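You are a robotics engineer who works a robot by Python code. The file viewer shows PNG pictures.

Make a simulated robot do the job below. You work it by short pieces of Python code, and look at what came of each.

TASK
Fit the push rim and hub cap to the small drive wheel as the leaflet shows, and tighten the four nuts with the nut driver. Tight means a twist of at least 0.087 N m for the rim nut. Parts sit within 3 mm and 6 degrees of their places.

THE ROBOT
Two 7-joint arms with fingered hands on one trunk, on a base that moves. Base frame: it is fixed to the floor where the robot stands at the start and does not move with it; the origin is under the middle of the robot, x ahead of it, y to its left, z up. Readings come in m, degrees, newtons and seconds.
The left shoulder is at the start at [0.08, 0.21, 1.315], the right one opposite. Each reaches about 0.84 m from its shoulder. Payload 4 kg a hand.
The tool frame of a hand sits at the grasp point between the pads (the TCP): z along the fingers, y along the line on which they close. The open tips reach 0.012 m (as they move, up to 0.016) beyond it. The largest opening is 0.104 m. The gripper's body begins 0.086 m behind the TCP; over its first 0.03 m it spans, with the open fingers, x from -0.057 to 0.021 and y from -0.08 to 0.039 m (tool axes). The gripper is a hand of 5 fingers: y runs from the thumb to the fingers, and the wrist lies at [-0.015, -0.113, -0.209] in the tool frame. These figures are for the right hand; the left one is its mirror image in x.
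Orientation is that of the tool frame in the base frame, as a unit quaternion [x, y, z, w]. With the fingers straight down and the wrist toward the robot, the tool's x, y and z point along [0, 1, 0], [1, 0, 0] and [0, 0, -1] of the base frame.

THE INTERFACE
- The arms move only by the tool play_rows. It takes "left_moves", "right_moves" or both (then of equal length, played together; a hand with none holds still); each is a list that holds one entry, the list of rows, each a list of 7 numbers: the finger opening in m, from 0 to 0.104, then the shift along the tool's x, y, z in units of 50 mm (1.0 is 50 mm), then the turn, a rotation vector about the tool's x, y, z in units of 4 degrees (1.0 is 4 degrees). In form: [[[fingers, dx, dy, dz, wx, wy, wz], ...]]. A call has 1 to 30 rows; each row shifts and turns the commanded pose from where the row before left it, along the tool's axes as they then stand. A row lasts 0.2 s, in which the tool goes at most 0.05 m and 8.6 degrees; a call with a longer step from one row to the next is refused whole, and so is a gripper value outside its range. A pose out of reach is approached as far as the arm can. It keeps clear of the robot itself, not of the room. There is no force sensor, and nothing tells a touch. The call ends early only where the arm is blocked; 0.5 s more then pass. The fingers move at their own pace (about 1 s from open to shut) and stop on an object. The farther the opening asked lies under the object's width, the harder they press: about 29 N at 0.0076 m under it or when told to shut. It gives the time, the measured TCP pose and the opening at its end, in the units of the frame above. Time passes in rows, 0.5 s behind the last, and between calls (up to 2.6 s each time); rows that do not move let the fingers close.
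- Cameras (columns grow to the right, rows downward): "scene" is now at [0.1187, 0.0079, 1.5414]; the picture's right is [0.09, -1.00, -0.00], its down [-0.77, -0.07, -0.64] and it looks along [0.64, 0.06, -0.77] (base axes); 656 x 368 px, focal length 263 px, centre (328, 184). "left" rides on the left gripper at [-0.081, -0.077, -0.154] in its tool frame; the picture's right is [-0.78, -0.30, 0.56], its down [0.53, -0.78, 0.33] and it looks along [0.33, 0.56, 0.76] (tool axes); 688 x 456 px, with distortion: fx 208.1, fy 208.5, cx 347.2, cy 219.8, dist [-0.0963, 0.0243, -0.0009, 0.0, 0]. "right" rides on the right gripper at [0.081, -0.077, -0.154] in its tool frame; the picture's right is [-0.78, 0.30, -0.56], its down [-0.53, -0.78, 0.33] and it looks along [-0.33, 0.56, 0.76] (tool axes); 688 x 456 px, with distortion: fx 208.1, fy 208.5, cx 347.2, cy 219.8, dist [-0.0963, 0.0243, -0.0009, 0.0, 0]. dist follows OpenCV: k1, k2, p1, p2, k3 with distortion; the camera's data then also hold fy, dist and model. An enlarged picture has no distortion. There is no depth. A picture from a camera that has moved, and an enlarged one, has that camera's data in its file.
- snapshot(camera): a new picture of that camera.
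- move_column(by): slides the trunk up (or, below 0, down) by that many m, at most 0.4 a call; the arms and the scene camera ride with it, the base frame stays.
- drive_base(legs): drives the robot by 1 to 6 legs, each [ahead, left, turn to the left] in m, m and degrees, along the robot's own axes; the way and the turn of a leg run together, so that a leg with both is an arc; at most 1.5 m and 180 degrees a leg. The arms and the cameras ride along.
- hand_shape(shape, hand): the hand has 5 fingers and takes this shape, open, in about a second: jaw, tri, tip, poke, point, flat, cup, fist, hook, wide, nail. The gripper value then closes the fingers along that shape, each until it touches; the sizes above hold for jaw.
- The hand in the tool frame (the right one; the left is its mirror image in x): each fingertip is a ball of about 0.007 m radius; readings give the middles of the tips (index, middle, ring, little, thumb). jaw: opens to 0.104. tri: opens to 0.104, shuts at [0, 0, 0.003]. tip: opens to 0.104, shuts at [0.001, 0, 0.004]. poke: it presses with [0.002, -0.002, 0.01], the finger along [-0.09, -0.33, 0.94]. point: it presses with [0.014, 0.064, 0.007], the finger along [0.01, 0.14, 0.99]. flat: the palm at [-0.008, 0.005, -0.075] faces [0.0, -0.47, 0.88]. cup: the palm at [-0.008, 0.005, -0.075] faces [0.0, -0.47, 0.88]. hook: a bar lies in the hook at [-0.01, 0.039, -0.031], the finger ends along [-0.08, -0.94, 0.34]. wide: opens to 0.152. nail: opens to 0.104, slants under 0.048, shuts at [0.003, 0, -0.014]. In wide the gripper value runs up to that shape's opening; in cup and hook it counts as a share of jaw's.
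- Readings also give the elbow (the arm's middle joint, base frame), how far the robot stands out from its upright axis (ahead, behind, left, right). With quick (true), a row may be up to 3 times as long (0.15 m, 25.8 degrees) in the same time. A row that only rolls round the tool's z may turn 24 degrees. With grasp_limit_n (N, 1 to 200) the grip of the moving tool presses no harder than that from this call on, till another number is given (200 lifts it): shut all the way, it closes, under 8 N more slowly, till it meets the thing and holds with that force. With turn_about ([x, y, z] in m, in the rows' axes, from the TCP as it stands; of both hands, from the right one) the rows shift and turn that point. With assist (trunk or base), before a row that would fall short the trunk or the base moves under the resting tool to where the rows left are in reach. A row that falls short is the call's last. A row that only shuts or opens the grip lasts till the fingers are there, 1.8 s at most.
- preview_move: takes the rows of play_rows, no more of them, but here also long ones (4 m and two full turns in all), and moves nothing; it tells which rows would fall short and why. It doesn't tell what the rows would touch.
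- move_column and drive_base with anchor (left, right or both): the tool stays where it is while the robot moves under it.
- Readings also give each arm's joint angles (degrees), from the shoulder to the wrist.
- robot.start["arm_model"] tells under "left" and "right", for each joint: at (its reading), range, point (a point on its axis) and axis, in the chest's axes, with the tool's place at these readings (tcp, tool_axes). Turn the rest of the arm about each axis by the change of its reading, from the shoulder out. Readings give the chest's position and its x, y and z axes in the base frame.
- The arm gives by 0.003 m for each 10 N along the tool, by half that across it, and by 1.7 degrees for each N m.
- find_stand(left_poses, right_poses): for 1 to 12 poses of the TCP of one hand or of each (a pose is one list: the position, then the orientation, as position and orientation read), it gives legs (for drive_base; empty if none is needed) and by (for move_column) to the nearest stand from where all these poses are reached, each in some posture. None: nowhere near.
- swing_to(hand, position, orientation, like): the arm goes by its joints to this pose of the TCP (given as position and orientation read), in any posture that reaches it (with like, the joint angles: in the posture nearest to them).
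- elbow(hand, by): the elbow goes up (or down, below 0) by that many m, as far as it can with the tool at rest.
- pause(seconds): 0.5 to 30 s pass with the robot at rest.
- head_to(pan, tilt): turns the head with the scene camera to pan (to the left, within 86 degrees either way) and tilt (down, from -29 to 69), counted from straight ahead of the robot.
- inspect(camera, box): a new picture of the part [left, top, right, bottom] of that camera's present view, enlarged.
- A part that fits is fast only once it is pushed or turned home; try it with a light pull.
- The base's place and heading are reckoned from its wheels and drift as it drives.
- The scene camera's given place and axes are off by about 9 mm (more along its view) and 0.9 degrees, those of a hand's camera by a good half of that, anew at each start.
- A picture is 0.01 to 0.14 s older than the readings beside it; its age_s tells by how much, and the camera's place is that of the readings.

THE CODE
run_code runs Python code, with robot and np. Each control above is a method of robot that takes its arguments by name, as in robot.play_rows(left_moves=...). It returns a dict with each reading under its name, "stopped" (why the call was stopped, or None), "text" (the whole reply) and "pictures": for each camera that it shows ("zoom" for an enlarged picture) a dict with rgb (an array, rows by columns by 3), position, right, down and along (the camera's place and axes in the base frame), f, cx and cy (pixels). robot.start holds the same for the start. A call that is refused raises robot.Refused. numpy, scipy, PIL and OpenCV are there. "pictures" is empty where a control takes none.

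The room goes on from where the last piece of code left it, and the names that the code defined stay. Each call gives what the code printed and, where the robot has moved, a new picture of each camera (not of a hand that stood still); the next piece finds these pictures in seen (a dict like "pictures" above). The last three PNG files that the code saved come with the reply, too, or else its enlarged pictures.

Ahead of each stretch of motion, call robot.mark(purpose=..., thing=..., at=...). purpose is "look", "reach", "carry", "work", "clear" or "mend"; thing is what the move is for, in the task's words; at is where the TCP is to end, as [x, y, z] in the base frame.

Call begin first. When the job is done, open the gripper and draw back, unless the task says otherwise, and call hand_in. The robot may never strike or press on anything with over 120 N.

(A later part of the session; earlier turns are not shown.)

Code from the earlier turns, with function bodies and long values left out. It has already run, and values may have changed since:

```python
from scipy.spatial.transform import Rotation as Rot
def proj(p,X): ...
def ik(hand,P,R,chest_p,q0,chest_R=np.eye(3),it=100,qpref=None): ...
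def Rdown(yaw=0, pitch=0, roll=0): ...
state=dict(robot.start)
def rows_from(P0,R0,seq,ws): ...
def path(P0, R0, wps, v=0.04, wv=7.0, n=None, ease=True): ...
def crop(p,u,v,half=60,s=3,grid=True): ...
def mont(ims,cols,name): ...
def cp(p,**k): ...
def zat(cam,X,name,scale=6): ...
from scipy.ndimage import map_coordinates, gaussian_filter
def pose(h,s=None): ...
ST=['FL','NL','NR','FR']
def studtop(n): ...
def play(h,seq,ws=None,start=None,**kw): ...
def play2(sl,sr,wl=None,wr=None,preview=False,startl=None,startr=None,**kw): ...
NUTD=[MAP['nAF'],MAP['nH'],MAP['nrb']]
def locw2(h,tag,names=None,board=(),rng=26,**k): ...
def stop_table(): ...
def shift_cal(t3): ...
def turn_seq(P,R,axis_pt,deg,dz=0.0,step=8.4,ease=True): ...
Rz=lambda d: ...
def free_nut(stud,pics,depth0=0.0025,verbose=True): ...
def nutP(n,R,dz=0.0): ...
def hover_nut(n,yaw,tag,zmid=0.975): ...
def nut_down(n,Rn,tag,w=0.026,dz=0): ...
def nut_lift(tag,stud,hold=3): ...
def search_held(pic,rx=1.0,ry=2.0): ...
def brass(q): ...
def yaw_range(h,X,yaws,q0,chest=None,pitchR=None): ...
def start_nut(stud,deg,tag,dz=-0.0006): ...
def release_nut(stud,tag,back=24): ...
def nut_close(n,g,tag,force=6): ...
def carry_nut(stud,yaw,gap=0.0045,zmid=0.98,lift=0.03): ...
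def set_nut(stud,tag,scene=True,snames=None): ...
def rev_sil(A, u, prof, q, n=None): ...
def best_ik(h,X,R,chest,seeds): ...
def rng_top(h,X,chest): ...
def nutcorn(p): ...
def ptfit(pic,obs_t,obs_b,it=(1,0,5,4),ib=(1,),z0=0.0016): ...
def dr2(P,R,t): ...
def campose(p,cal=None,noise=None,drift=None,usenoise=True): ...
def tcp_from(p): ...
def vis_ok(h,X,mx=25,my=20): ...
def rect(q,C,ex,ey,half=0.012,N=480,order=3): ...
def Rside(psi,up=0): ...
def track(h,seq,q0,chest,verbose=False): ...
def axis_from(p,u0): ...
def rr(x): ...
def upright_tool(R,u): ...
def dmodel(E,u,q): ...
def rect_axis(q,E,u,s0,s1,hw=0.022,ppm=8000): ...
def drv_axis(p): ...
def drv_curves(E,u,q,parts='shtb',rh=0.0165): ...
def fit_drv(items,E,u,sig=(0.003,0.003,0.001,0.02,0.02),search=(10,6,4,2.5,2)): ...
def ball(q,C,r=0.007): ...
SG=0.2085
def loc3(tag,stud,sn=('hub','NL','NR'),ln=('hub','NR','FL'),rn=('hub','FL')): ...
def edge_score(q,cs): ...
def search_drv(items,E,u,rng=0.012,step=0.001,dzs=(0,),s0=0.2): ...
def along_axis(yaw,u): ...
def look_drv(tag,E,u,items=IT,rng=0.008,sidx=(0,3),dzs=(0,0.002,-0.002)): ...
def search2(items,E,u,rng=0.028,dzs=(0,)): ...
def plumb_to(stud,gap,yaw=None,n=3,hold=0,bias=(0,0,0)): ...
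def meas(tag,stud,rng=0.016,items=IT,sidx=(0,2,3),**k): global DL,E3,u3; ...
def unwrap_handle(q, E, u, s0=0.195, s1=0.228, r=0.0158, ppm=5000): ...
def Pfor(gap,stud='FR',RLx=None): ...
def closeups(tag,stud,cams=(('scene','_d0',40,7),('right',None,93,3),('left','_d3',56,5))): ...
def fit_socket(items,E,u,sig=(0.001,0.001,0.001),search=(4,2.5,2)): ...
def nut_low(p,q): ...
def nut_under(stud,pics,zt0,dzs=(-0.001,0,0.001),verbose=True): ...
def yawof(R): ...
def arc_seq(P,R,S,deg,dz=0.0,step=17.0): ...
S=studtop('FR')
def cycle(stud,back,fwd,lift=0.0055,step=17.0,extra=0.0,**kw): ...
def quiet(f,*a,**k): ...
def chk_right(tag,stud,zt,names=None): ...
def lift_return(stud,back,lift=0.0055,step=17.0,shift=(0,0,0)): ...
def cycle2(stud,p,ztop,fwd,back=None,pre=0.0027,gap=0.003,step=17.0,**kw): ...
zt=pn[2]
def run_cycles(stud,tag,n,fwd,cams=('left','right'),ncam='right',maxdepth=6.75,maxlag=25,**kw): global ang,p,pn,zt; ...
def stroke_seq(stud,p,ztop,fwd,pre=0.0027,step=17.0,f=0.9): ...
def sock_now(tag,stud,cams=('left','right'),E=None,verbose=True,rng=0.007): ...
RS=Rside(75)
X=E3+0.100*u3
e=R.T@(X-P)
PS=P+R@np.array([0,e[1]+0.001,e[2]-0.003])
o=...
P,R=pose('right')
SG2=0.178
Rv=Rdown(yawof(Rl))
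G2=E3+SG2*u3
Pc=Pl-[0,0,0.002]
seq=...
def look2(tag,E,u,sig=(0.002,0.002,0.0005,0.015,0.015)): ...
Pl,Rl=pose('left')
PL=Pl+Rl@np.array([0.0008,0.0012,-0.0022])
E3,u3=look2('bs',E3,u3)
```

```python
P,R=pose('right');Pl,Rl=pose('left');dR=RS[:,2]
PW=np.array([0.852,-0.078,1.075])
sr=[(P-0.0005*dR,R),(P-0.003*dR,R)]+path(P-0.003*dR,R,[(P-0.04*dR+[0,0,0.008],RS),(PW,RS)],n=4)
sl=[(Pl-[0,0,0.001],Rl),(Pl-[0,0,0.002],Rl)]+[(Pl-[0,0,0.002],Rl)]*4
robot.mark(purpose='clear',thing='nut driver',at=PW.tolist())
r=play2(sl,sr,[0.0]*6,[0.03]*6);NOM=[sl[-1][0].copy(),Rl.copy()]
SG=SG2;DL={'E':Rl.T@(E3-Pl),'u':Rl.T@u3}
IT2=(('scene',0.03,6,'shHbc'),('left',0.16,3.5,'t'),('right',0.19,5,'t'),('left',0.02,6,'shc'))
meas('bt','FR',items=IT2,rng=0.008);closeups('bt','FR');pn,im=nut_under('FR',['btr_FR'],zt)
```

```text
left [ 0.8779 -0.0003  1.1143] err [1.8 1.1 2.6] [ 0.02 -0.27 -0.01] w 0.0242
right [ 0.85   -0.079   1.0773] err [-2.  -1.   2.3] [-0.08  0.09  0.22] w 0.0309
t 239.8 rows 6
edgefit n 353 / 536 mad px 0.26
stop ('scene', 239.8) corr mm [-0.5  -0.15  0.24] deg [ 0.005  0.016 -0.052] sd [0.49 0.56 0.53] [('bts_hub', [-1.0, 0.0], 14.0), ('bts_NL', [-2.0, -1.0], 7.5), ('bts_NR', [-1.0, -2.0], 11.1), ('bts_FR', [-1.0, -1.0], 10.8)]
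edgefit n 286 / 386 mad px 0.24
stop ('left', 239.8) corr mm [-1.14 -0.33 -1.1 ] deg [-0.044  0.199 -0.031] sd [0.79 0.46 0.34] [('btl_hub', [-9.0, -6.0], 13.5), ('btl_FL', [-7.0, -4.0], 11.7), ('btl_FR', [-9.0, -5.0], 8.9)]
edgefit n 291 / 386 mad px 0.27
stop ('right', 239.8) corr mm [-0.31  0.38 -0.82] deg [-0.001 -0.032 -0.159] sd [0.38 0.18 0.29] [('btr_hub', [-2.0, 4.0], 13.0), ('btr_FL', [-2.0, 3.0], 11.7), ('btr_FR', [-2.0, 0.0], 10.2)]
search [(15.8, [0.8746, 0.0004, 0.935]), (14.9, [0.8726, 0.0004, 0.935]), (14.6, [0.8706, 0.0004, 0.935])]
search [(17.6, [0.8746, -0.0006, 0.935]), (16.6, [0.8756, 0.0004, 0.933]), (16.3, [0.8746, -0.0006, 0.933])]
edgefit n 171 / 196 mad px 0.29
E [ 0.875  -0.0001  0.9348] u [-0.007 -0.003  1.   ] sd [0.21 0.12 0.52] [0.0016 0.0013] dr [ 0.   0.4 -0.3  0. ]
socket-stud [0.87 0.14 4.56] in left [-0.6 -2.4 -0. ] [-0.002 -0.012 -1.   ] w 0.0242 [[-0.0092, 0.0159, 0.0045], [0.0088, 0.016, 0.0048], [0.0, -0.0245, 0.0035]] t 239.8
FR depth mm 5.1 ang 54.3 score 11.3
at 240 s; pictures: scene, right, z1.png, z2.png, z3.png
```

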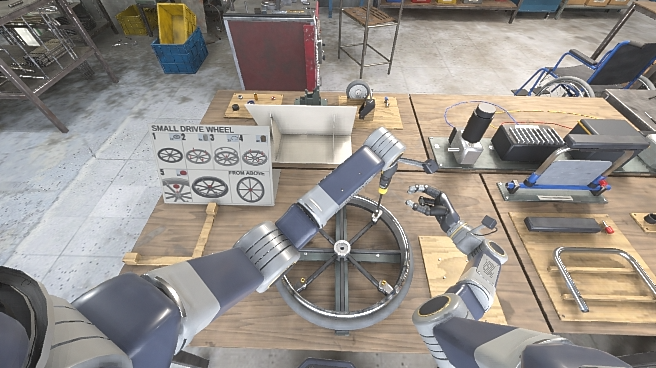

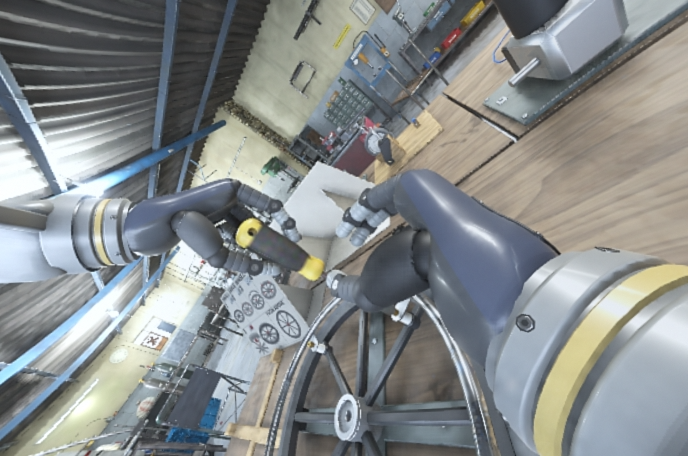

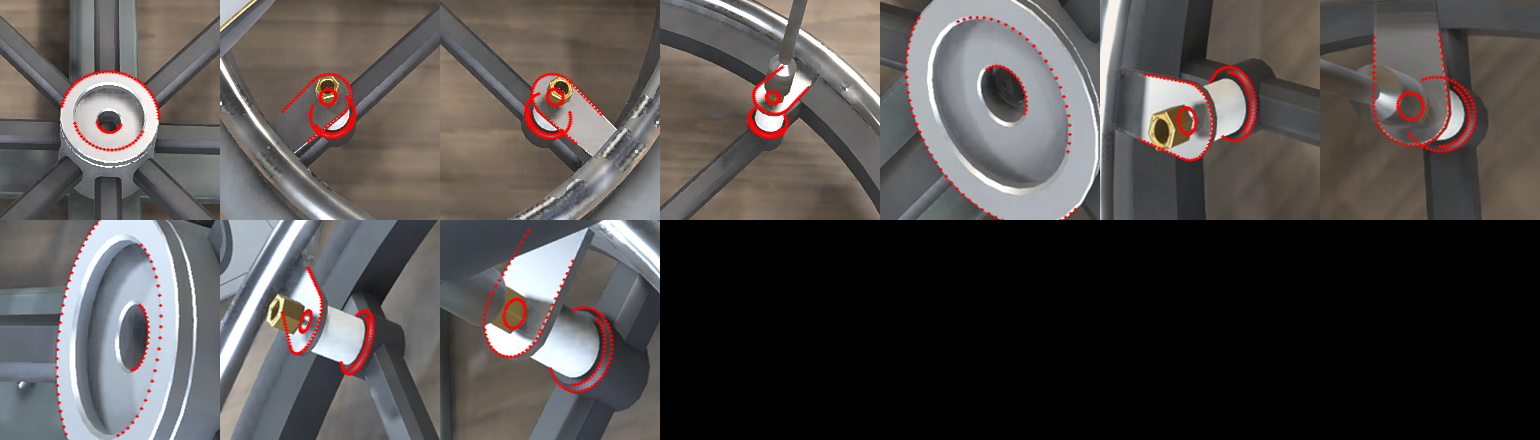

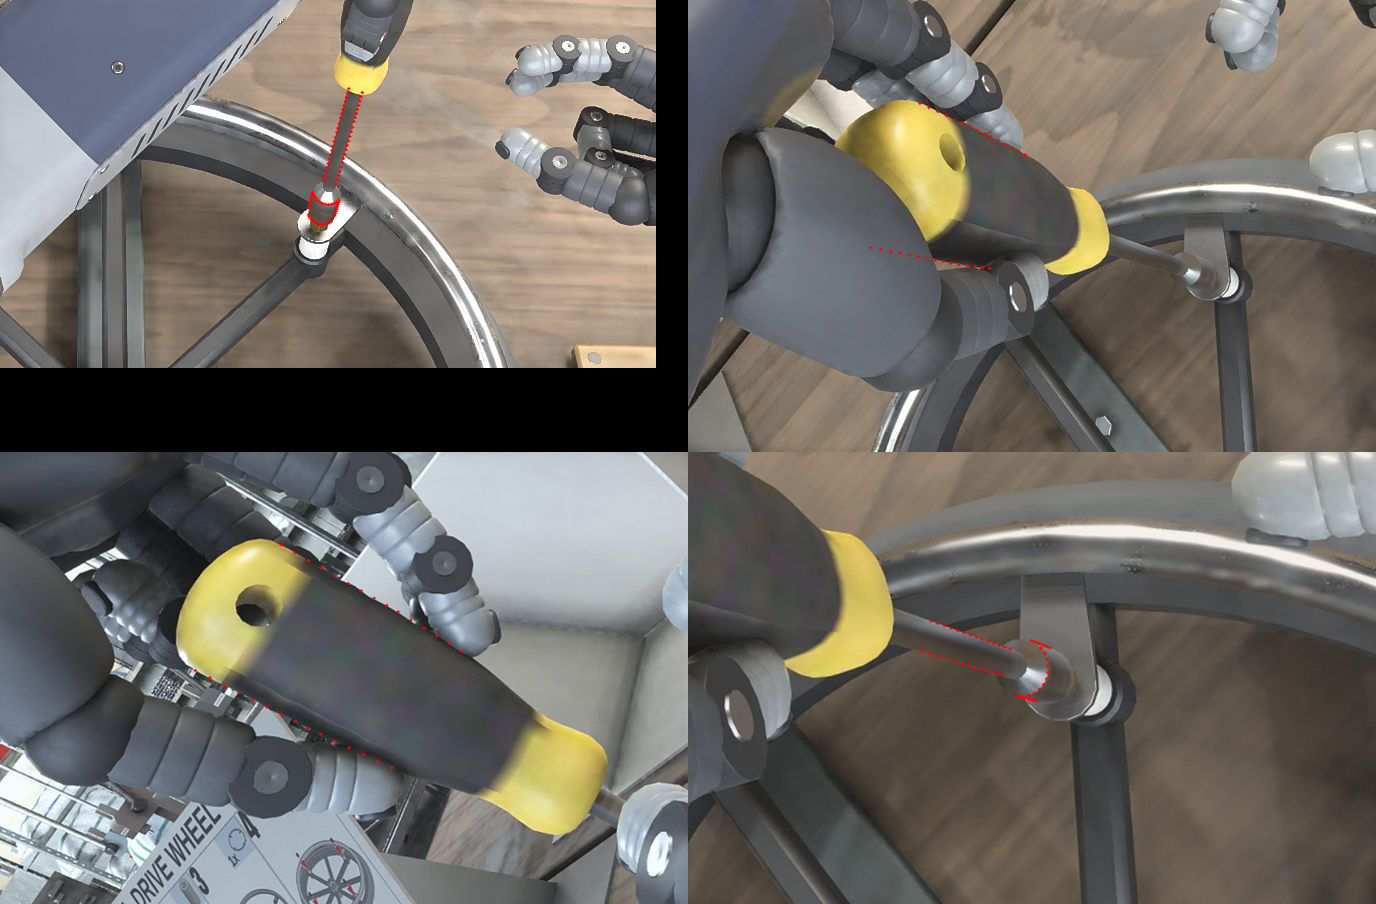

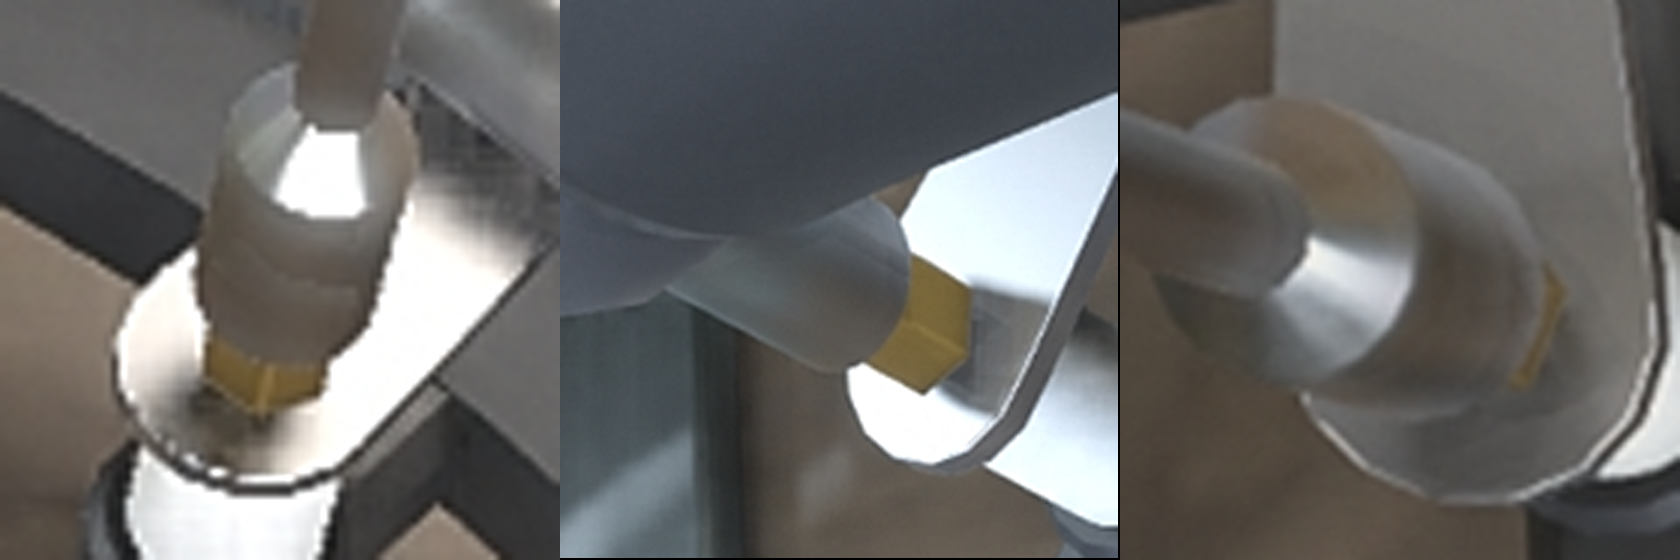

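```python
Pl,Rl=pose('left');GT=np.array([-0.0006,-0.0024,0.0]);zt=pn[2];ang=np.degrees(pn[3]);print(yawof(Rl))
p=np.r_[E3[:2],zt+0.0004];DL['E']=Rl.T@(p-Pl)
robot.mark(purpose='work',thing='nut',at=Pl.tolist())
st=(NOM[0].copy(),NOM[1].copy())
seq=arc_seq(NOM[0]-[0,0,0.0005],NOM[1],S,-60,dz=-0.0004,step=14);NOM[0],NOM[1]=seq[-1][0].copy(),seq[-1][1].copy()
seq+=lift_return('FR',112,0.006,14);NOM[0],NOM[1]=seq[-1][0].copy(),seq[-1][1].copy()
r=play('left',seq,start=st,quick=True)
p,im=sock_now('bu','FR');Pl,Rl=pose('left');DL['E']=Rl.T@(p-Pl);print(DL['E']*1000,state['left_joint angles'],state['left_width'])
pn,im2=nut_under('FR',['bur_FR'],zt);print('lag',(np.degrees(pn[3])-ang+60+20)%60-20);zt=pn[2];ang=np.degrees(pn[3])
if np.linalg.norm((p-S)[:2])<0.005:run_cycles('FR','bv',3,112,step=14)
```

```text
-16.923091028555135
socket [-0.62 -1.12  7.42] pred [ 2.2 -2.3  8.7] sd [0.08 0.19 0.32] hand-nom [ 1.8 -1.9 -0.8]
[  2.3031  -1.8649 178.2915] [-38.8, 66.6, -19.0, 21.2, -19.1, -81.9, 84.6] 0.0237
FR depth mm 5.22 ang 9.8 score 10.3
lag 15.477445179782237
0 depth 5.43 ang 9.8 lag -8.0 socket [ 0.3 -1.8  8.6] hand-nom [ 0.5 -1.3 -1. ] DL [ -0.5  -2.6 178.2] w 0.0238 t 248.1 None
1 depth 5.58 ang 10.1 lag -7.7 socket [ 0.4 -2.1  8.6] hand-nom [ 1.  -1.8 -0.1] DL [ -1.6  -3.2 179. ] w 0.0238 t 252.6 None
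2 depth 5.75 ang 28.5 lag 10.4 socket [-1.5  1.9  7.6] hand-nom [ 0.8 -0.  -0.1] DL [ -0.5  -3.7 179.6] w 0.0239 t 257.5 None
at 257 s; pictures: scene, left, z3.png, z2.png
```

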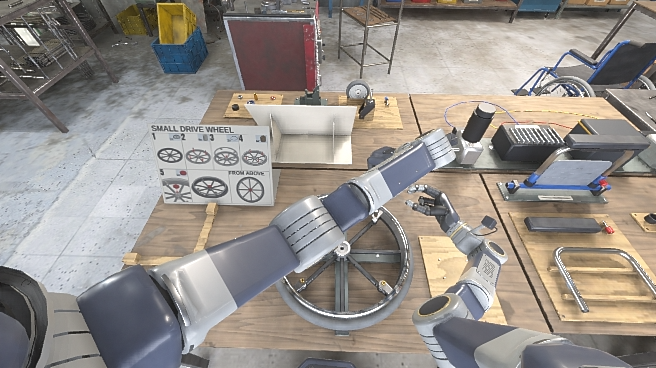

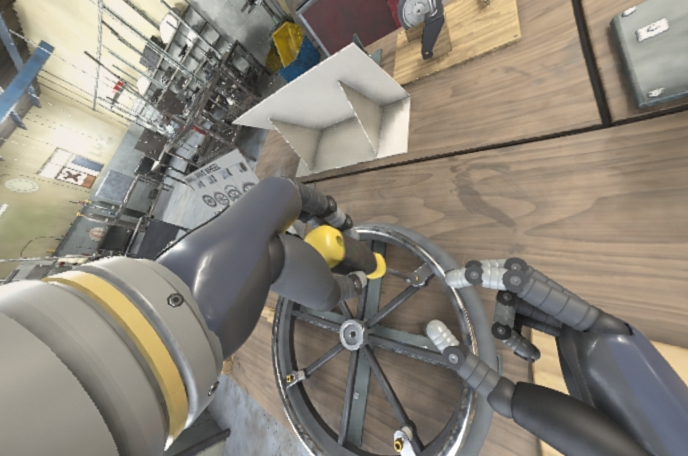

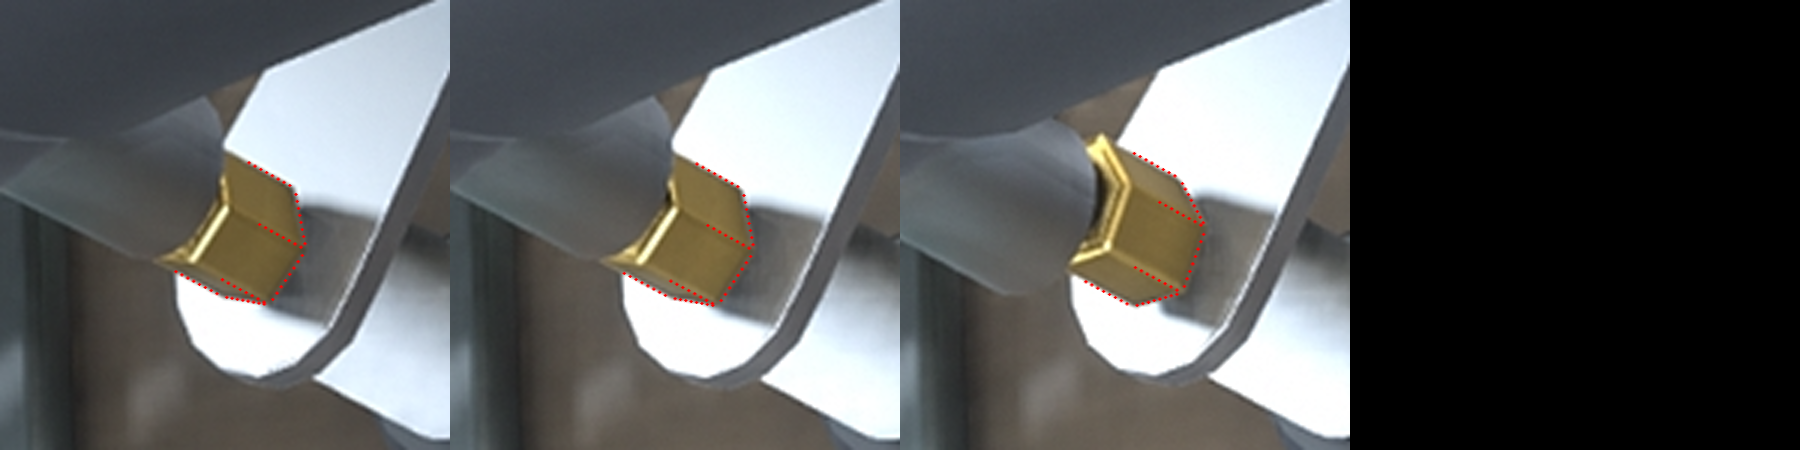

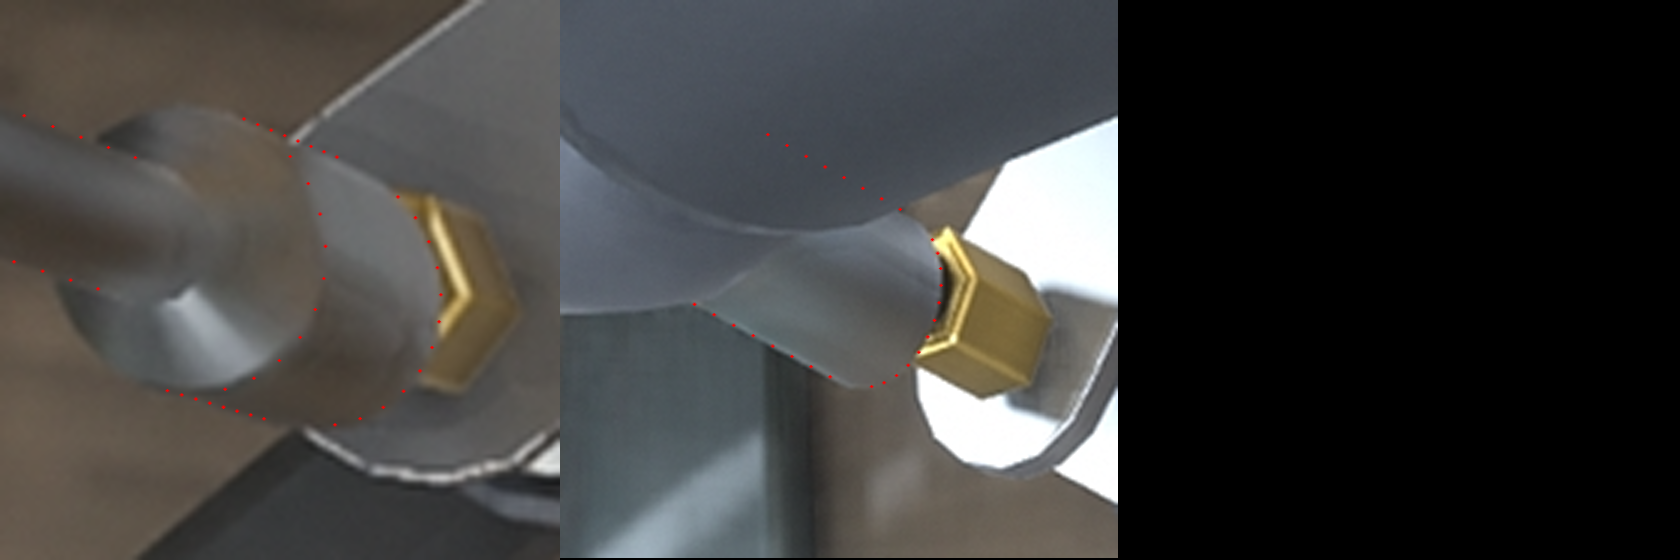

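```python
def nutchk(tag,stud,cams=('left','right'),ncam=('right',),dzs=(-0.0004,0,0.0004)):
    global p,zt,ang,pn
    S=studtop(stud)
    p,im=sock_now(tag,stud,cams,verbose=False);Pl,Rl=pose('left');DL['E']=Rl.T@(p-Pl)
    pn,im2=nut_under(stud,[f'{tag}{c[0]}_{stud}' for c in ncam],zt-0.0001,dzs=dzs,verbose=False)
    da=(ang-np.degrees(pn[3]))%60;zt=pn[2];ang=np.degrees(pn[3]);dep=(S[2]-zt+NUTD[1])*1000
    print(tag,'yaw',round(yawof(Rl),1),'depth',round(dep,2),'ang',round(ang%60,1),'turned(mod60)',round(da,1),'socket',((p-S)*1000).round(1),'hand-nom',((Pl-NOM[0])*1000).round(1),'DL',(DL['E']*1000).round(1),'w',state['left_width'],'t',state['t'])
    return im2[0]
def more(stud,deg,dz=0.0,step=14,**kw):
    st=(NOM[0].copy(),NOM[1].copy());seq=arc_seq(NOM[0],NOM[1],studtop(stud),-deg,dz=dz-0.001*deg/360,step=step);NOM[0],NOM[1]=seq[-1][0].copy(),seq[-1][1].copy()
    return play('left',seq,start=st,quick=True,**kw)
ims=[]
cycle2('FR',p,zt+0.0004,30,None,pre=0.0042,step=14);ims.append(nutchk('bw','FR'))
more('FR',40);ims.append(nutchk('bx','FR'))
more('FR',42);ims.append(nutchk('by','FR'))
mont(ims,3,'z3.png')
```

```text
bw yaw 5.2 depth 5.84 ang 4.6 turned(mod60) 24.0 socket [0.5 0.5 3.5] hand-nom [-0.  -0.1  2.7] DL [ -1.2  -3.  179.6] w 0.0242 t 259.1
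bx yaw -34.6 depth 5.99 ang 54.6 turned(mod60) 10.0 socket [-0.2 -0.4  0.8] hand-nom [-0.7  0.6 -0.1] DL [ -2.9  -2.2 179.3] w 0.0236 t 260.3
by yaw -77.0 depth 6.09 ang 9.3 turned(mod60) 45.3 socket [-0.2 -0.2  1.1] hand-nom [-1.1  1.1  0.9] DL [ -1.   -2.  179.9] w 0.0236 t 261.5
at 261 s; pictures: scene, left, z3.png
```

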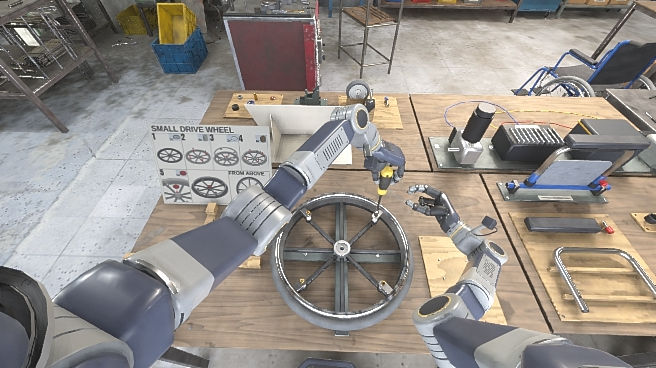

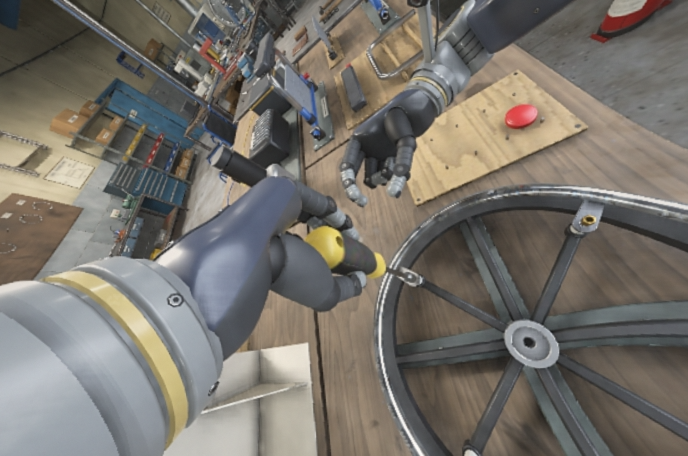

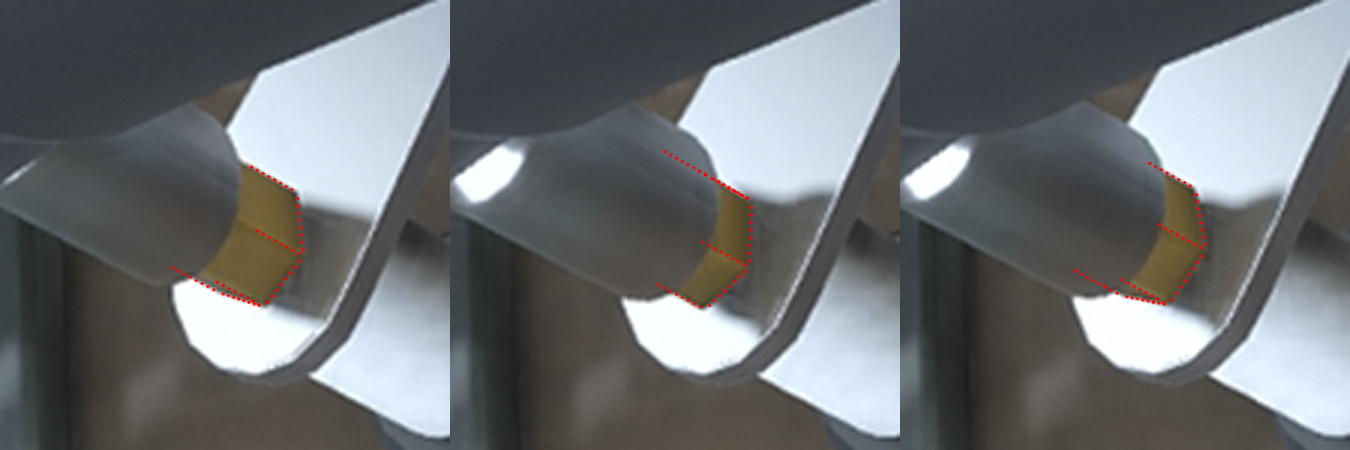

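```python
print(state['left_joint angles'],state['chest position'])
def rng_fine(X,chest,q0=None,e_min=18):
    sh=chest+[0.0765,0.21,0];y0=int(round(np.degrees(np.arctan2(*(X-sh)[1::-1]))/4)*4)
    b=best_ik('left',X,Rdown(y0),chest,[[-25,50,-15,60,0,-75,20]])
    if b is None:return None
    out=[]
    for sgn in(1,-1):
        q=b[1];last=y0;m6=0
        for y in range(y0+4*sgn,y0+170*sgn,4*sgn):
            q,e,a=ik('left',X,Rdown(y),chest,q,it=40)
            if e>0.001 or a>0.3 or q[3]<e_min or abs(q[5])>112:break
            last=y;ql=q
        out.append((last,ql.round().astype(int).tolist()))
    return out
for dz in(0,-0.05,-0.10):
    ch=np.array([0.2777,0.1169,1.4645+dz])
    for n in ST:
        o=rng_fine(np.r_[studtop(n)[:2],1.113],ch);print(dz,n,o and (o[0][0]-o[1][0],o))
```

```text
[-16.8, 60.7, -22.4, 31.6, 49.5, -66.3, -55.4] [0.2795, 0.1174, 1.4638]
0 FL (220, [(108, [-23, 66, 7, 19, -36, -108, 125]), (-112, [3, 65, -17, 23, 50, -99, -107])])
0 NL (128, [(40, [-15, 3, -30, 115, -38, -109, 69]), (-88, [1, 10, 0, 108, 40, -111, -71])])
0 NR (204, [(28, [-53, 34, -18, 77, -29, -111, 85]), (-176, [-28, 59, -38, 39, 64, -111, -118])])
0 FR (120, [(36, [-40, 66, -14, 19, -25, -81, 85]), (-84, [-20, 65, -12, 21, 45, -69, -67])])
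-0.05 FL (204, [(84, [-24, 56, 1, 48, -39, -112, 95]), (-120, [2, 71, -18, 20, 51, -106, -111])])
-0.05 NL (96, [(24, [-18, 5, -24, 125, -33, -110, 49]), (-72, [4, 11, -4, 118, 39, -111, -52])])
-0.05 NR (172, [(12, [-48, 34, -21, 88, -26, -110, 67]), (-160, [-24, 57, -34, 53, 66, -112, -98])])
-0.05 FR (128, [(40, [-40, 70, -13, 21, -24, -88, 85]), (-88, [-20, 69, -12, 23, 45, -77, -67])])
-0.1 FL (188, [(64, [-21, 53, -4, 65, -36, -111, 73]), (-124, [2, 76, -19, 20, 53, -112, -111])])
-0.1 NL (48, [(0, [-14, 10, -17, 134, -17, -111, 21]), (-48, [1, 14, -6, 130, 28, -112, -25])])
-0.1 NR (140, [(-4, [-44, 37, -23, 97, -20, -111, 50]), (-144, [-22, 56, -28, 64, 66, -112, -78])])
-0.1 FR (136, [(44, [-40, 76, -14, 20, -24, -94, 86]), (-92, [-20, 75, -10, 22, 44, -83, -69])])
at 261 s; pictures: none, as the robot has not moved
```

```python
def lift_return(stud,back,lift=0.0055,step=17.0,shift=(0,0,0)):
    S=studtop(stud);P,R=NOM;up=np.array([0,0,lift])
    a=arc_seq(P+up,R,S,back,step=step);sh=np.array(shift)
    pre=[(P+0.85*up,R)] if lift<0.0075 else [(P+0.55*up,R),(P+up,R)]
    return pre+[(x+sh*(i+1)/len(a),y) for i,(x,y) in enumerate(a)]
def setnom(seq):NOM[0],NOM[1]=seq[-1][0].copy(),seq[-1][1].copy()
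st=(NOM[0].copy(),NOM[1].copy())
seq=arc_seq(NOM[0],NOM[1],S,-9,step=14);setnom(seq)
seq+=lift_return('FR',124,0.0072,16);setnom(seq)
rr=robot.preview_move(left_moves=[rows_from(*st,seq,[0]*len(seq))]);print(rr['text'][:200])
if 'every row is in reach' in rr['text']:
    r=play('left',seq,start=st,quick=True);im=nutchk('bz','FR');print(state['left_joint angles']);mont([im],1,'z3.png')
else:NOM[0],NOM[1]=st
```

```text
every row is in reach
left fingertips at the last pose, as now bent (base frame): [[0.893, 0.006, 1.115], [0.882, 0.02, 1.115], [0.856, 0.02, 1.184], [0.846, 0.028, 1.189], [0.857, -0.011, 1.116]]
bz yaw 38.3 depth 6.09 ang 58.6 turned(mod60) 10.7 socket [-3.2 -1.8  7.6] hand-nom [ 0.4 -2.1  0.6] DL [  0.9  -6.7 180.4] w 0.0232 t 264.4
[-38.9, 67.4, -23.6, 19.8, -16.1, -83.5, 88.5]
at 264 s; pictures: scene, left, z3.png
```

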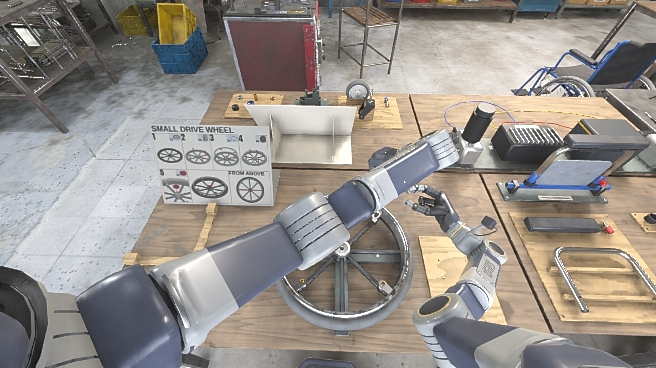

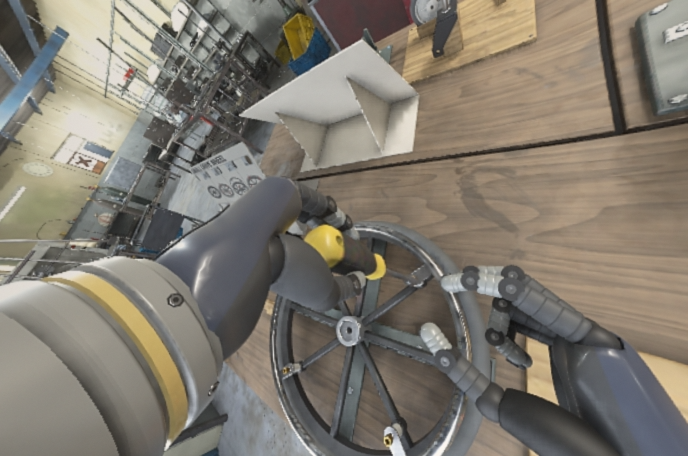

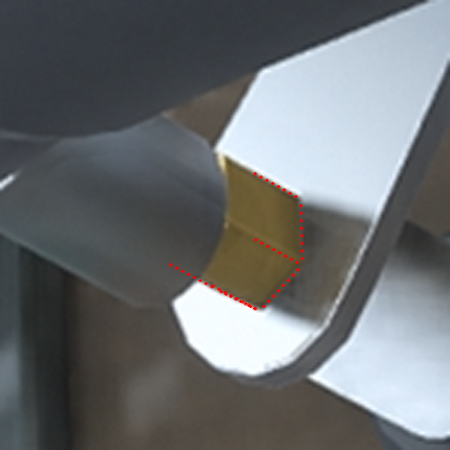

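```python
def cycle3(stud,fwd,back,pre=0.0042,gap=0.003,step=16.0,deeper=0.0,**kw):
    st=(NOM[0].copy(),NOM[1].copy())
    seq=stroke_seq(stud,p,zt+0.0004,fwd,pre,step)
    if deeper:
        k0=len(seq)-int(np.ceil(fwd/step))-1
        seq=[(a-[0,0,deeper*np.clip((i-k0-1)/3,0,1)],b) for i,(a,b) in enumerate(seq)]
    setnom(seq)
    if back:seq+=lift_return(stud,back,pre+gap+deeper,step);setnom(seq)
    for i in range(0,len(seq),30):
        r=play('left',seq[i:i+30],start=st if i==0 else seq[i-1],quick=True,**kw)
        if r.get('stopped'):break
    return r
ims=[]
for k in range(3):
    r=cycle3('FR',124,124);ims.append(nutchk(f'ca{k}','FR',dzs=(-0.0005,-0.0002,0.0001)))
    if (S[2]-zt+NUTD[1])>0.0067 or r.get('stopped') or np.linalg.norm((p-S)[:2])>0.006:break
mont(ims,3,'z3.png')
```

```text
ca0 yaw 38.5 depth 6.42 ang 59.9 turned(mod60) 58.7 socket [-0.1  0.6  6.2] hand-nom [ 0.3 -1.   0.4] DL [  1.   -6.7 181.2] w 0.0235 t 269.1
ca1 yaw 38.4 depth 6.63 ang 0.3 turned(mod60) 59.6 socket [ 0.7 -2.6  6.6] hand-nom [ 0.2 -0.4 -0. ] DL [ -1.8  -7.7 181.2] w 0.0241 t 273.7
ca2 yaw 38.4 depth 7.11 ang 59.9 turned(mod60) 0.4 socket [ 1.5 -0.1  6. ] hand-nom [ 0.6 -0.9 -0.4] DL [ -2.9  -6.5 181.6] w 0.0243 t 278.2
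at 278 s; pictures: scene, z3.png
```

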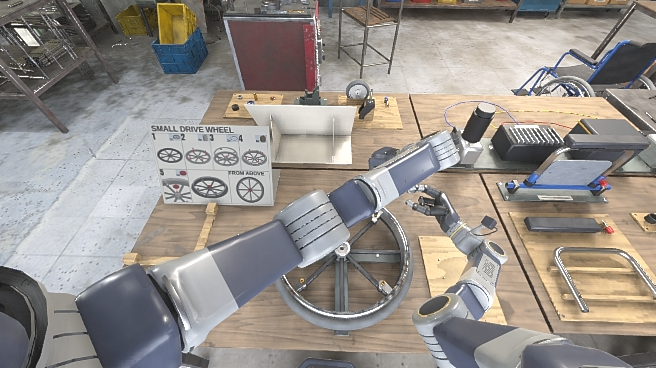

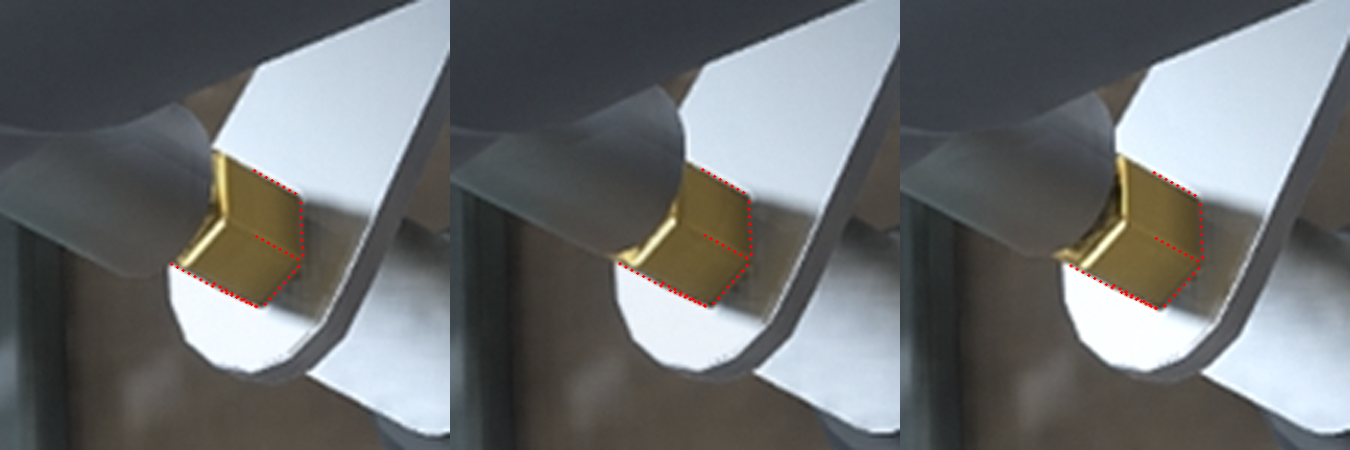

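```python
def handle_roll(tag):
    Pl,Rl=pose('left');Gp=Pl+Rl@GT;u=Gp-p;u/=np.linalg.norm(u)
    zat('left',p+0.21*u,tag+'_hr',5);im,raw,az,s=unwrap_handle(cp(tag+'_hr'),p,u)
    g=raw.astype(float).sum(2);rows=(s>0.2135)&(s<0.221);prof=gaussian_filter(g[rows].mean(0),6);f=az[len(az)//2]
    ok=(az>f-25)&(az<f+70);k=np.where(ok)[0][prof[ok].argmin()]
    thr=(prof[k]+np.percentile(prof[ok],80))/2;lo=k;hi=k
    while lo>0 and prof[lo]<thr:lo-=1
    while hi<len(az)-1 and prof[hi]<thr:hi+=1
    h=(az[lo]+az[hi])/2;print('hole in hand',round((h-yawof(Rl))%360,1),'width',az[hi]-az[lo]);return im,(h-yawof(Rl))%360
h0,_=handle_roll('cb0')
robot.mark(purpose='work',thing='nut',at=pose('left')[0].tolist())
r=cycle3('FR',62,None,pre=0.0042,deeper=0.0025,step=8);im=nutchk('cb','FR',dzs=(-0.0003,0,0.0003));h1,_=handle_roll('cb')
mont([h0,h1],1,'z2.png');q=cp('cbr_FR');uv=proj(q,S);mont([im,crop(q,uv[0],uv[1],75,3,False)],2,'z3.png')
```

```text
hole in hand 258.8 width 27.0
cb yaw -23.7 depth 7.22 ang 59.9 turned(mod60) 60.0 socket [2.  1.1 2.4] hand-nom [ 0.1 -0.8  5.1] DL [ -0.7  -7.5 181.3] w 0.0242 t 280.8
hole in hand 253.1 width 19.5
at 281 s; pictures: scene, left, z2.png, z3.png
```

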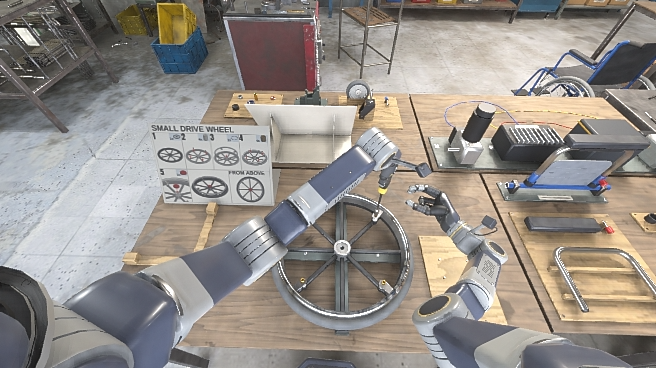

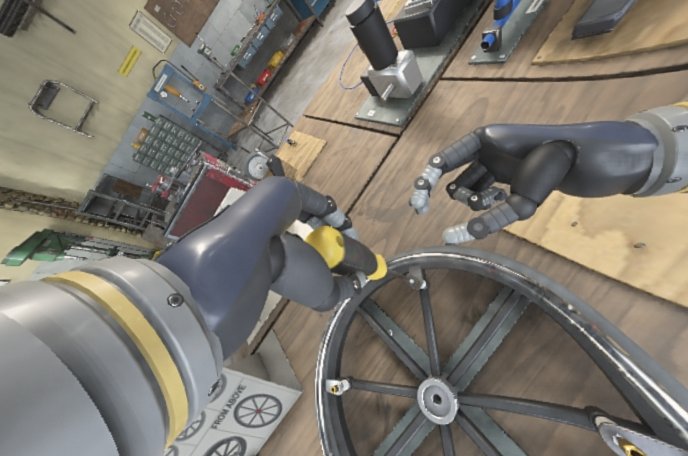

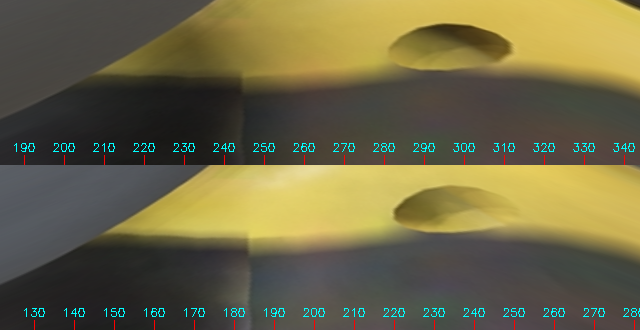

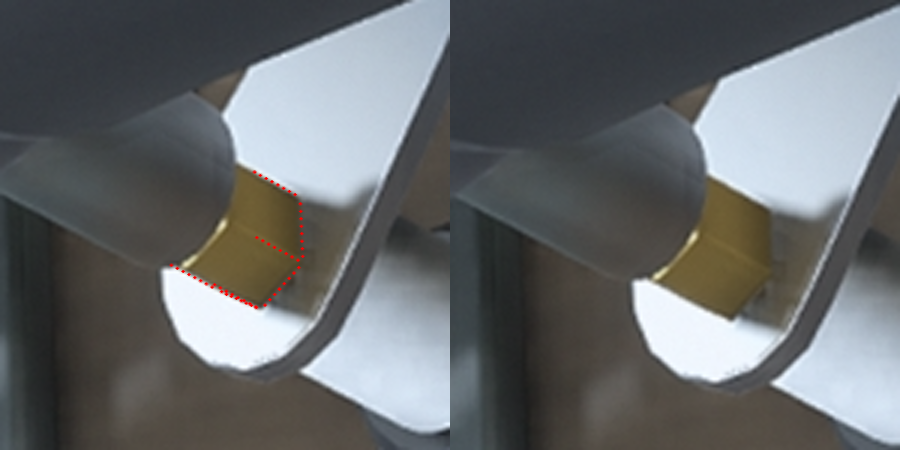

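```python
def aim(stud,gap,f=1.0,yaw=None,n=2,first=None):
    # plumb and centre the socket 'gap' over the nut top, allowing for the present difference between command and hand
    S=studtop(stud);P,R=NOM;Pl,Rl=pose('left');Gp=Pl+Rl@GT;u=Gp-p;u/=np.linalg.norm(u)
    dR=Rot.from_rotvec(f*np.cross(u,[0,0,1.])).as_matrix()
    if yaw is not None:dR=Rz(yaw-yawof(Rl))@dR
    pn_=Gp+dR@(p-Gp);d=np.r_[(S-pn_)[:2],0]
    Gn=P+R@GT;R2=dR@R;Pn=Gn-R2@GT+d;Pn[2]+=(zt+0.0004+gap-p[2])
    return Pn,R2
st=(NOM[0].copy(),NOM[1].copy());pre=pose('left')[0][2]-NOM[0][2]
Pn,R2=aim('FR',0.001);Pn[2]+=pre
seq=[(np.r_[NOM[0][:2],Pn[2]],NOM[1]),(Pn,R2)];setnom(seq)
r=play('left',seq,start=st)
p,im=sock_now('cc','FR',cams=('left','right','scene'));Pl,Rl=pose('left');DL['E']=Rl.T@(p-Pl);mont(im,3,'z2.png')
pn,im2=nut_under('FR',['ccr_FR'],zt);q=cp('ccr_FR');uv=proj(q,S-[0,0,0.004]);q2=cp('ccs_FR');uv2=proj(q2,S-[0,0,0.004]);mont([crop(q,uv[0],uv[1],50,7,False),crop(q2,uv2[0],uv2[1],25,14,False)],2,'z3.png')
```

```text
socket [-3.1   1.79  4.01] pred [-3.   1.8  4.2] sd [0.13 0.08 0.22] hand-nom [-0.6  0.2 -0.3]
FR depth mm 7.2 ang 57.4 score 10.2
at 282 s; pictures: scene, z2.png, z3.png
```

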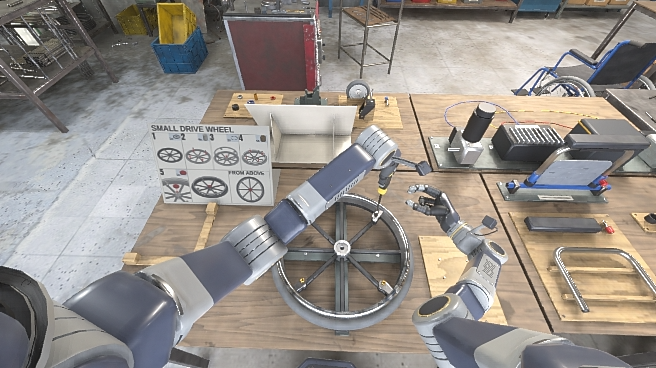

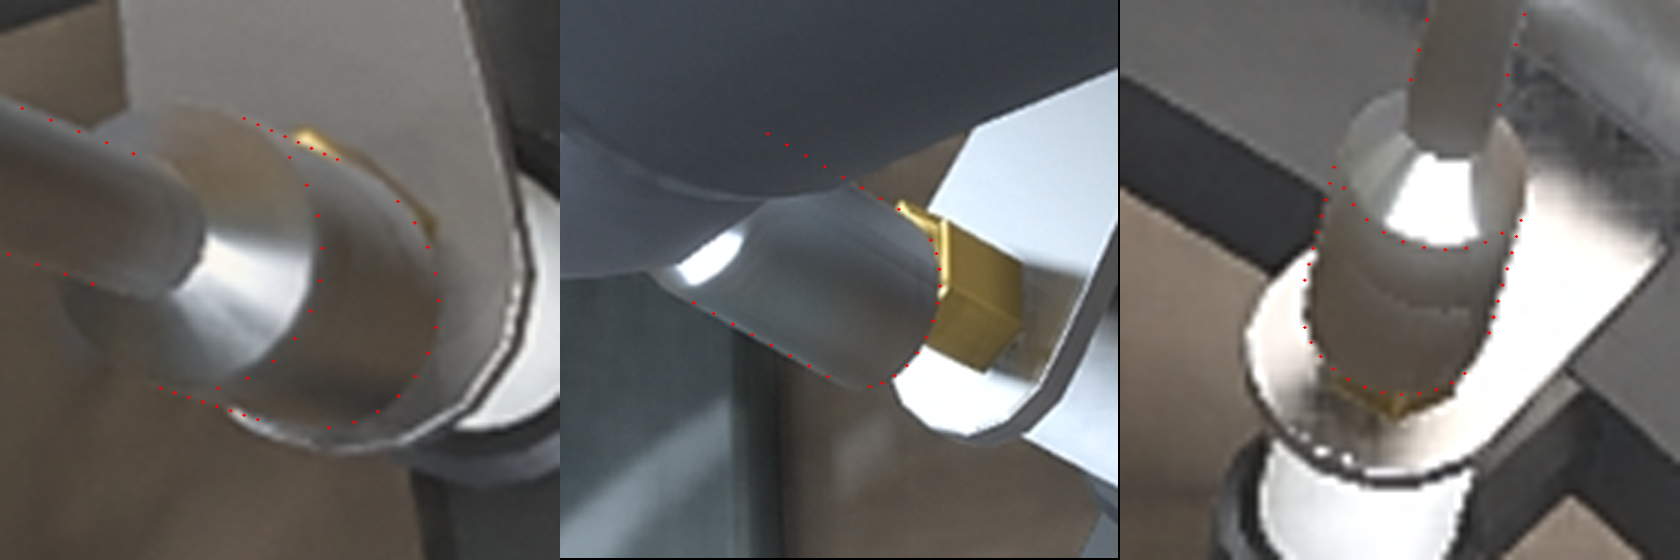

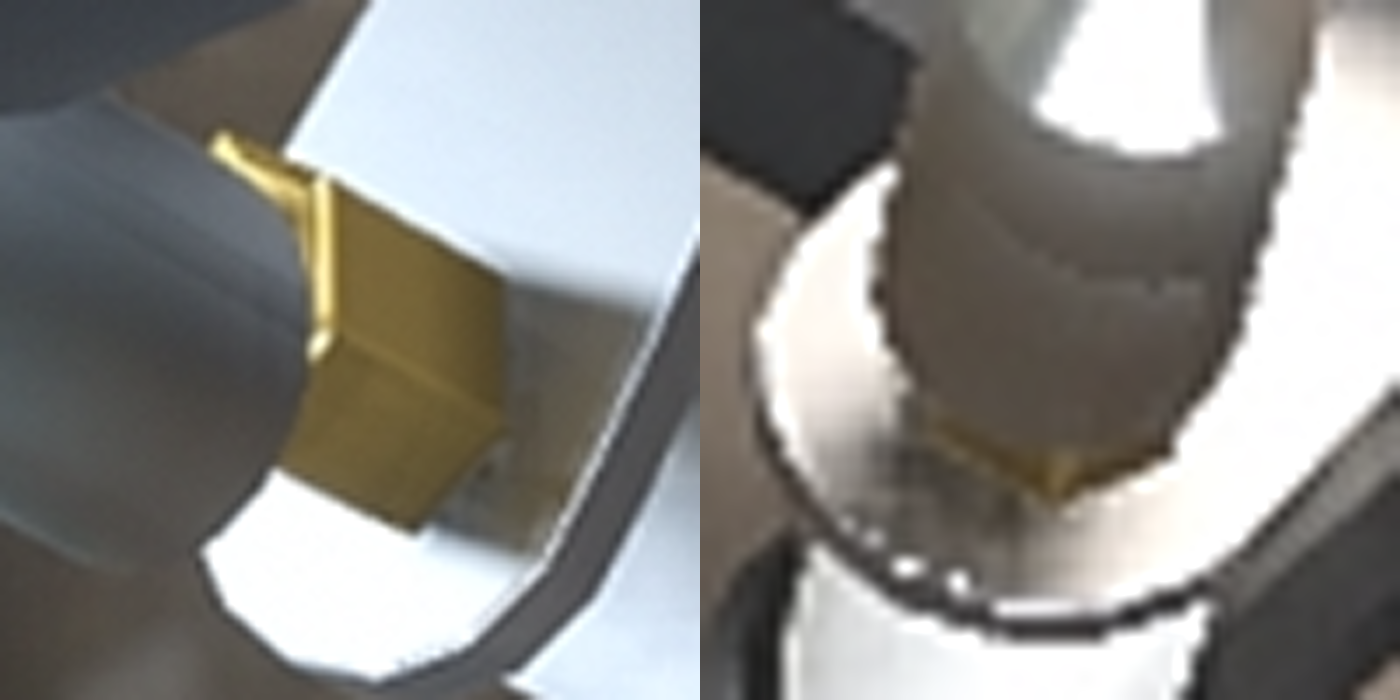

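```python
zt=pn[2];ang=np.degrees(pn[3]);Pl,Rl=pose('left');print((ang-yawof(Rl))%60)
st=(NOM[0].copy(),NOM[1].copy())
Pn,R2=aim('FR',0.0015,yaw=yawof(Rl)+2)
seq=[(Pn,R2),(Pn,R2),(Pn-[0,0,0.0025],R2),(Pn-[0,0,0.0045],R2)]
seq+=arc_seq(seq[-1][0],R2,S,-62,dz=-0.0025,step=10);setnom(seq)
r=play('left',seq,start=st,quick=True);im=nutchk('cd','FR',dzs=(-0.0003,0,0.0003));h1,_=handle_roll('cd')
mont([h0,h1],1,'z2.png');q=cp('cdr_FR');uv=proj(q,S);mont([im,crop(q,uv[0],uv[1],75,3,False)],2,'z3.png')
```

```text
20.991716712910247
cd yaw -83.4 depth 7.28 ang 26.4 turned(mod60) 30.9 socket [-0.2  0.5  3.2] hand-nom [0.4 0.4 4. ] DL [ -2.5  -9.2 180.6] w 0.0242 t 284.3
hole in hand 261.1 width 28.75
at 284 s; pictures: scene, left, z2.png, z3.png
```

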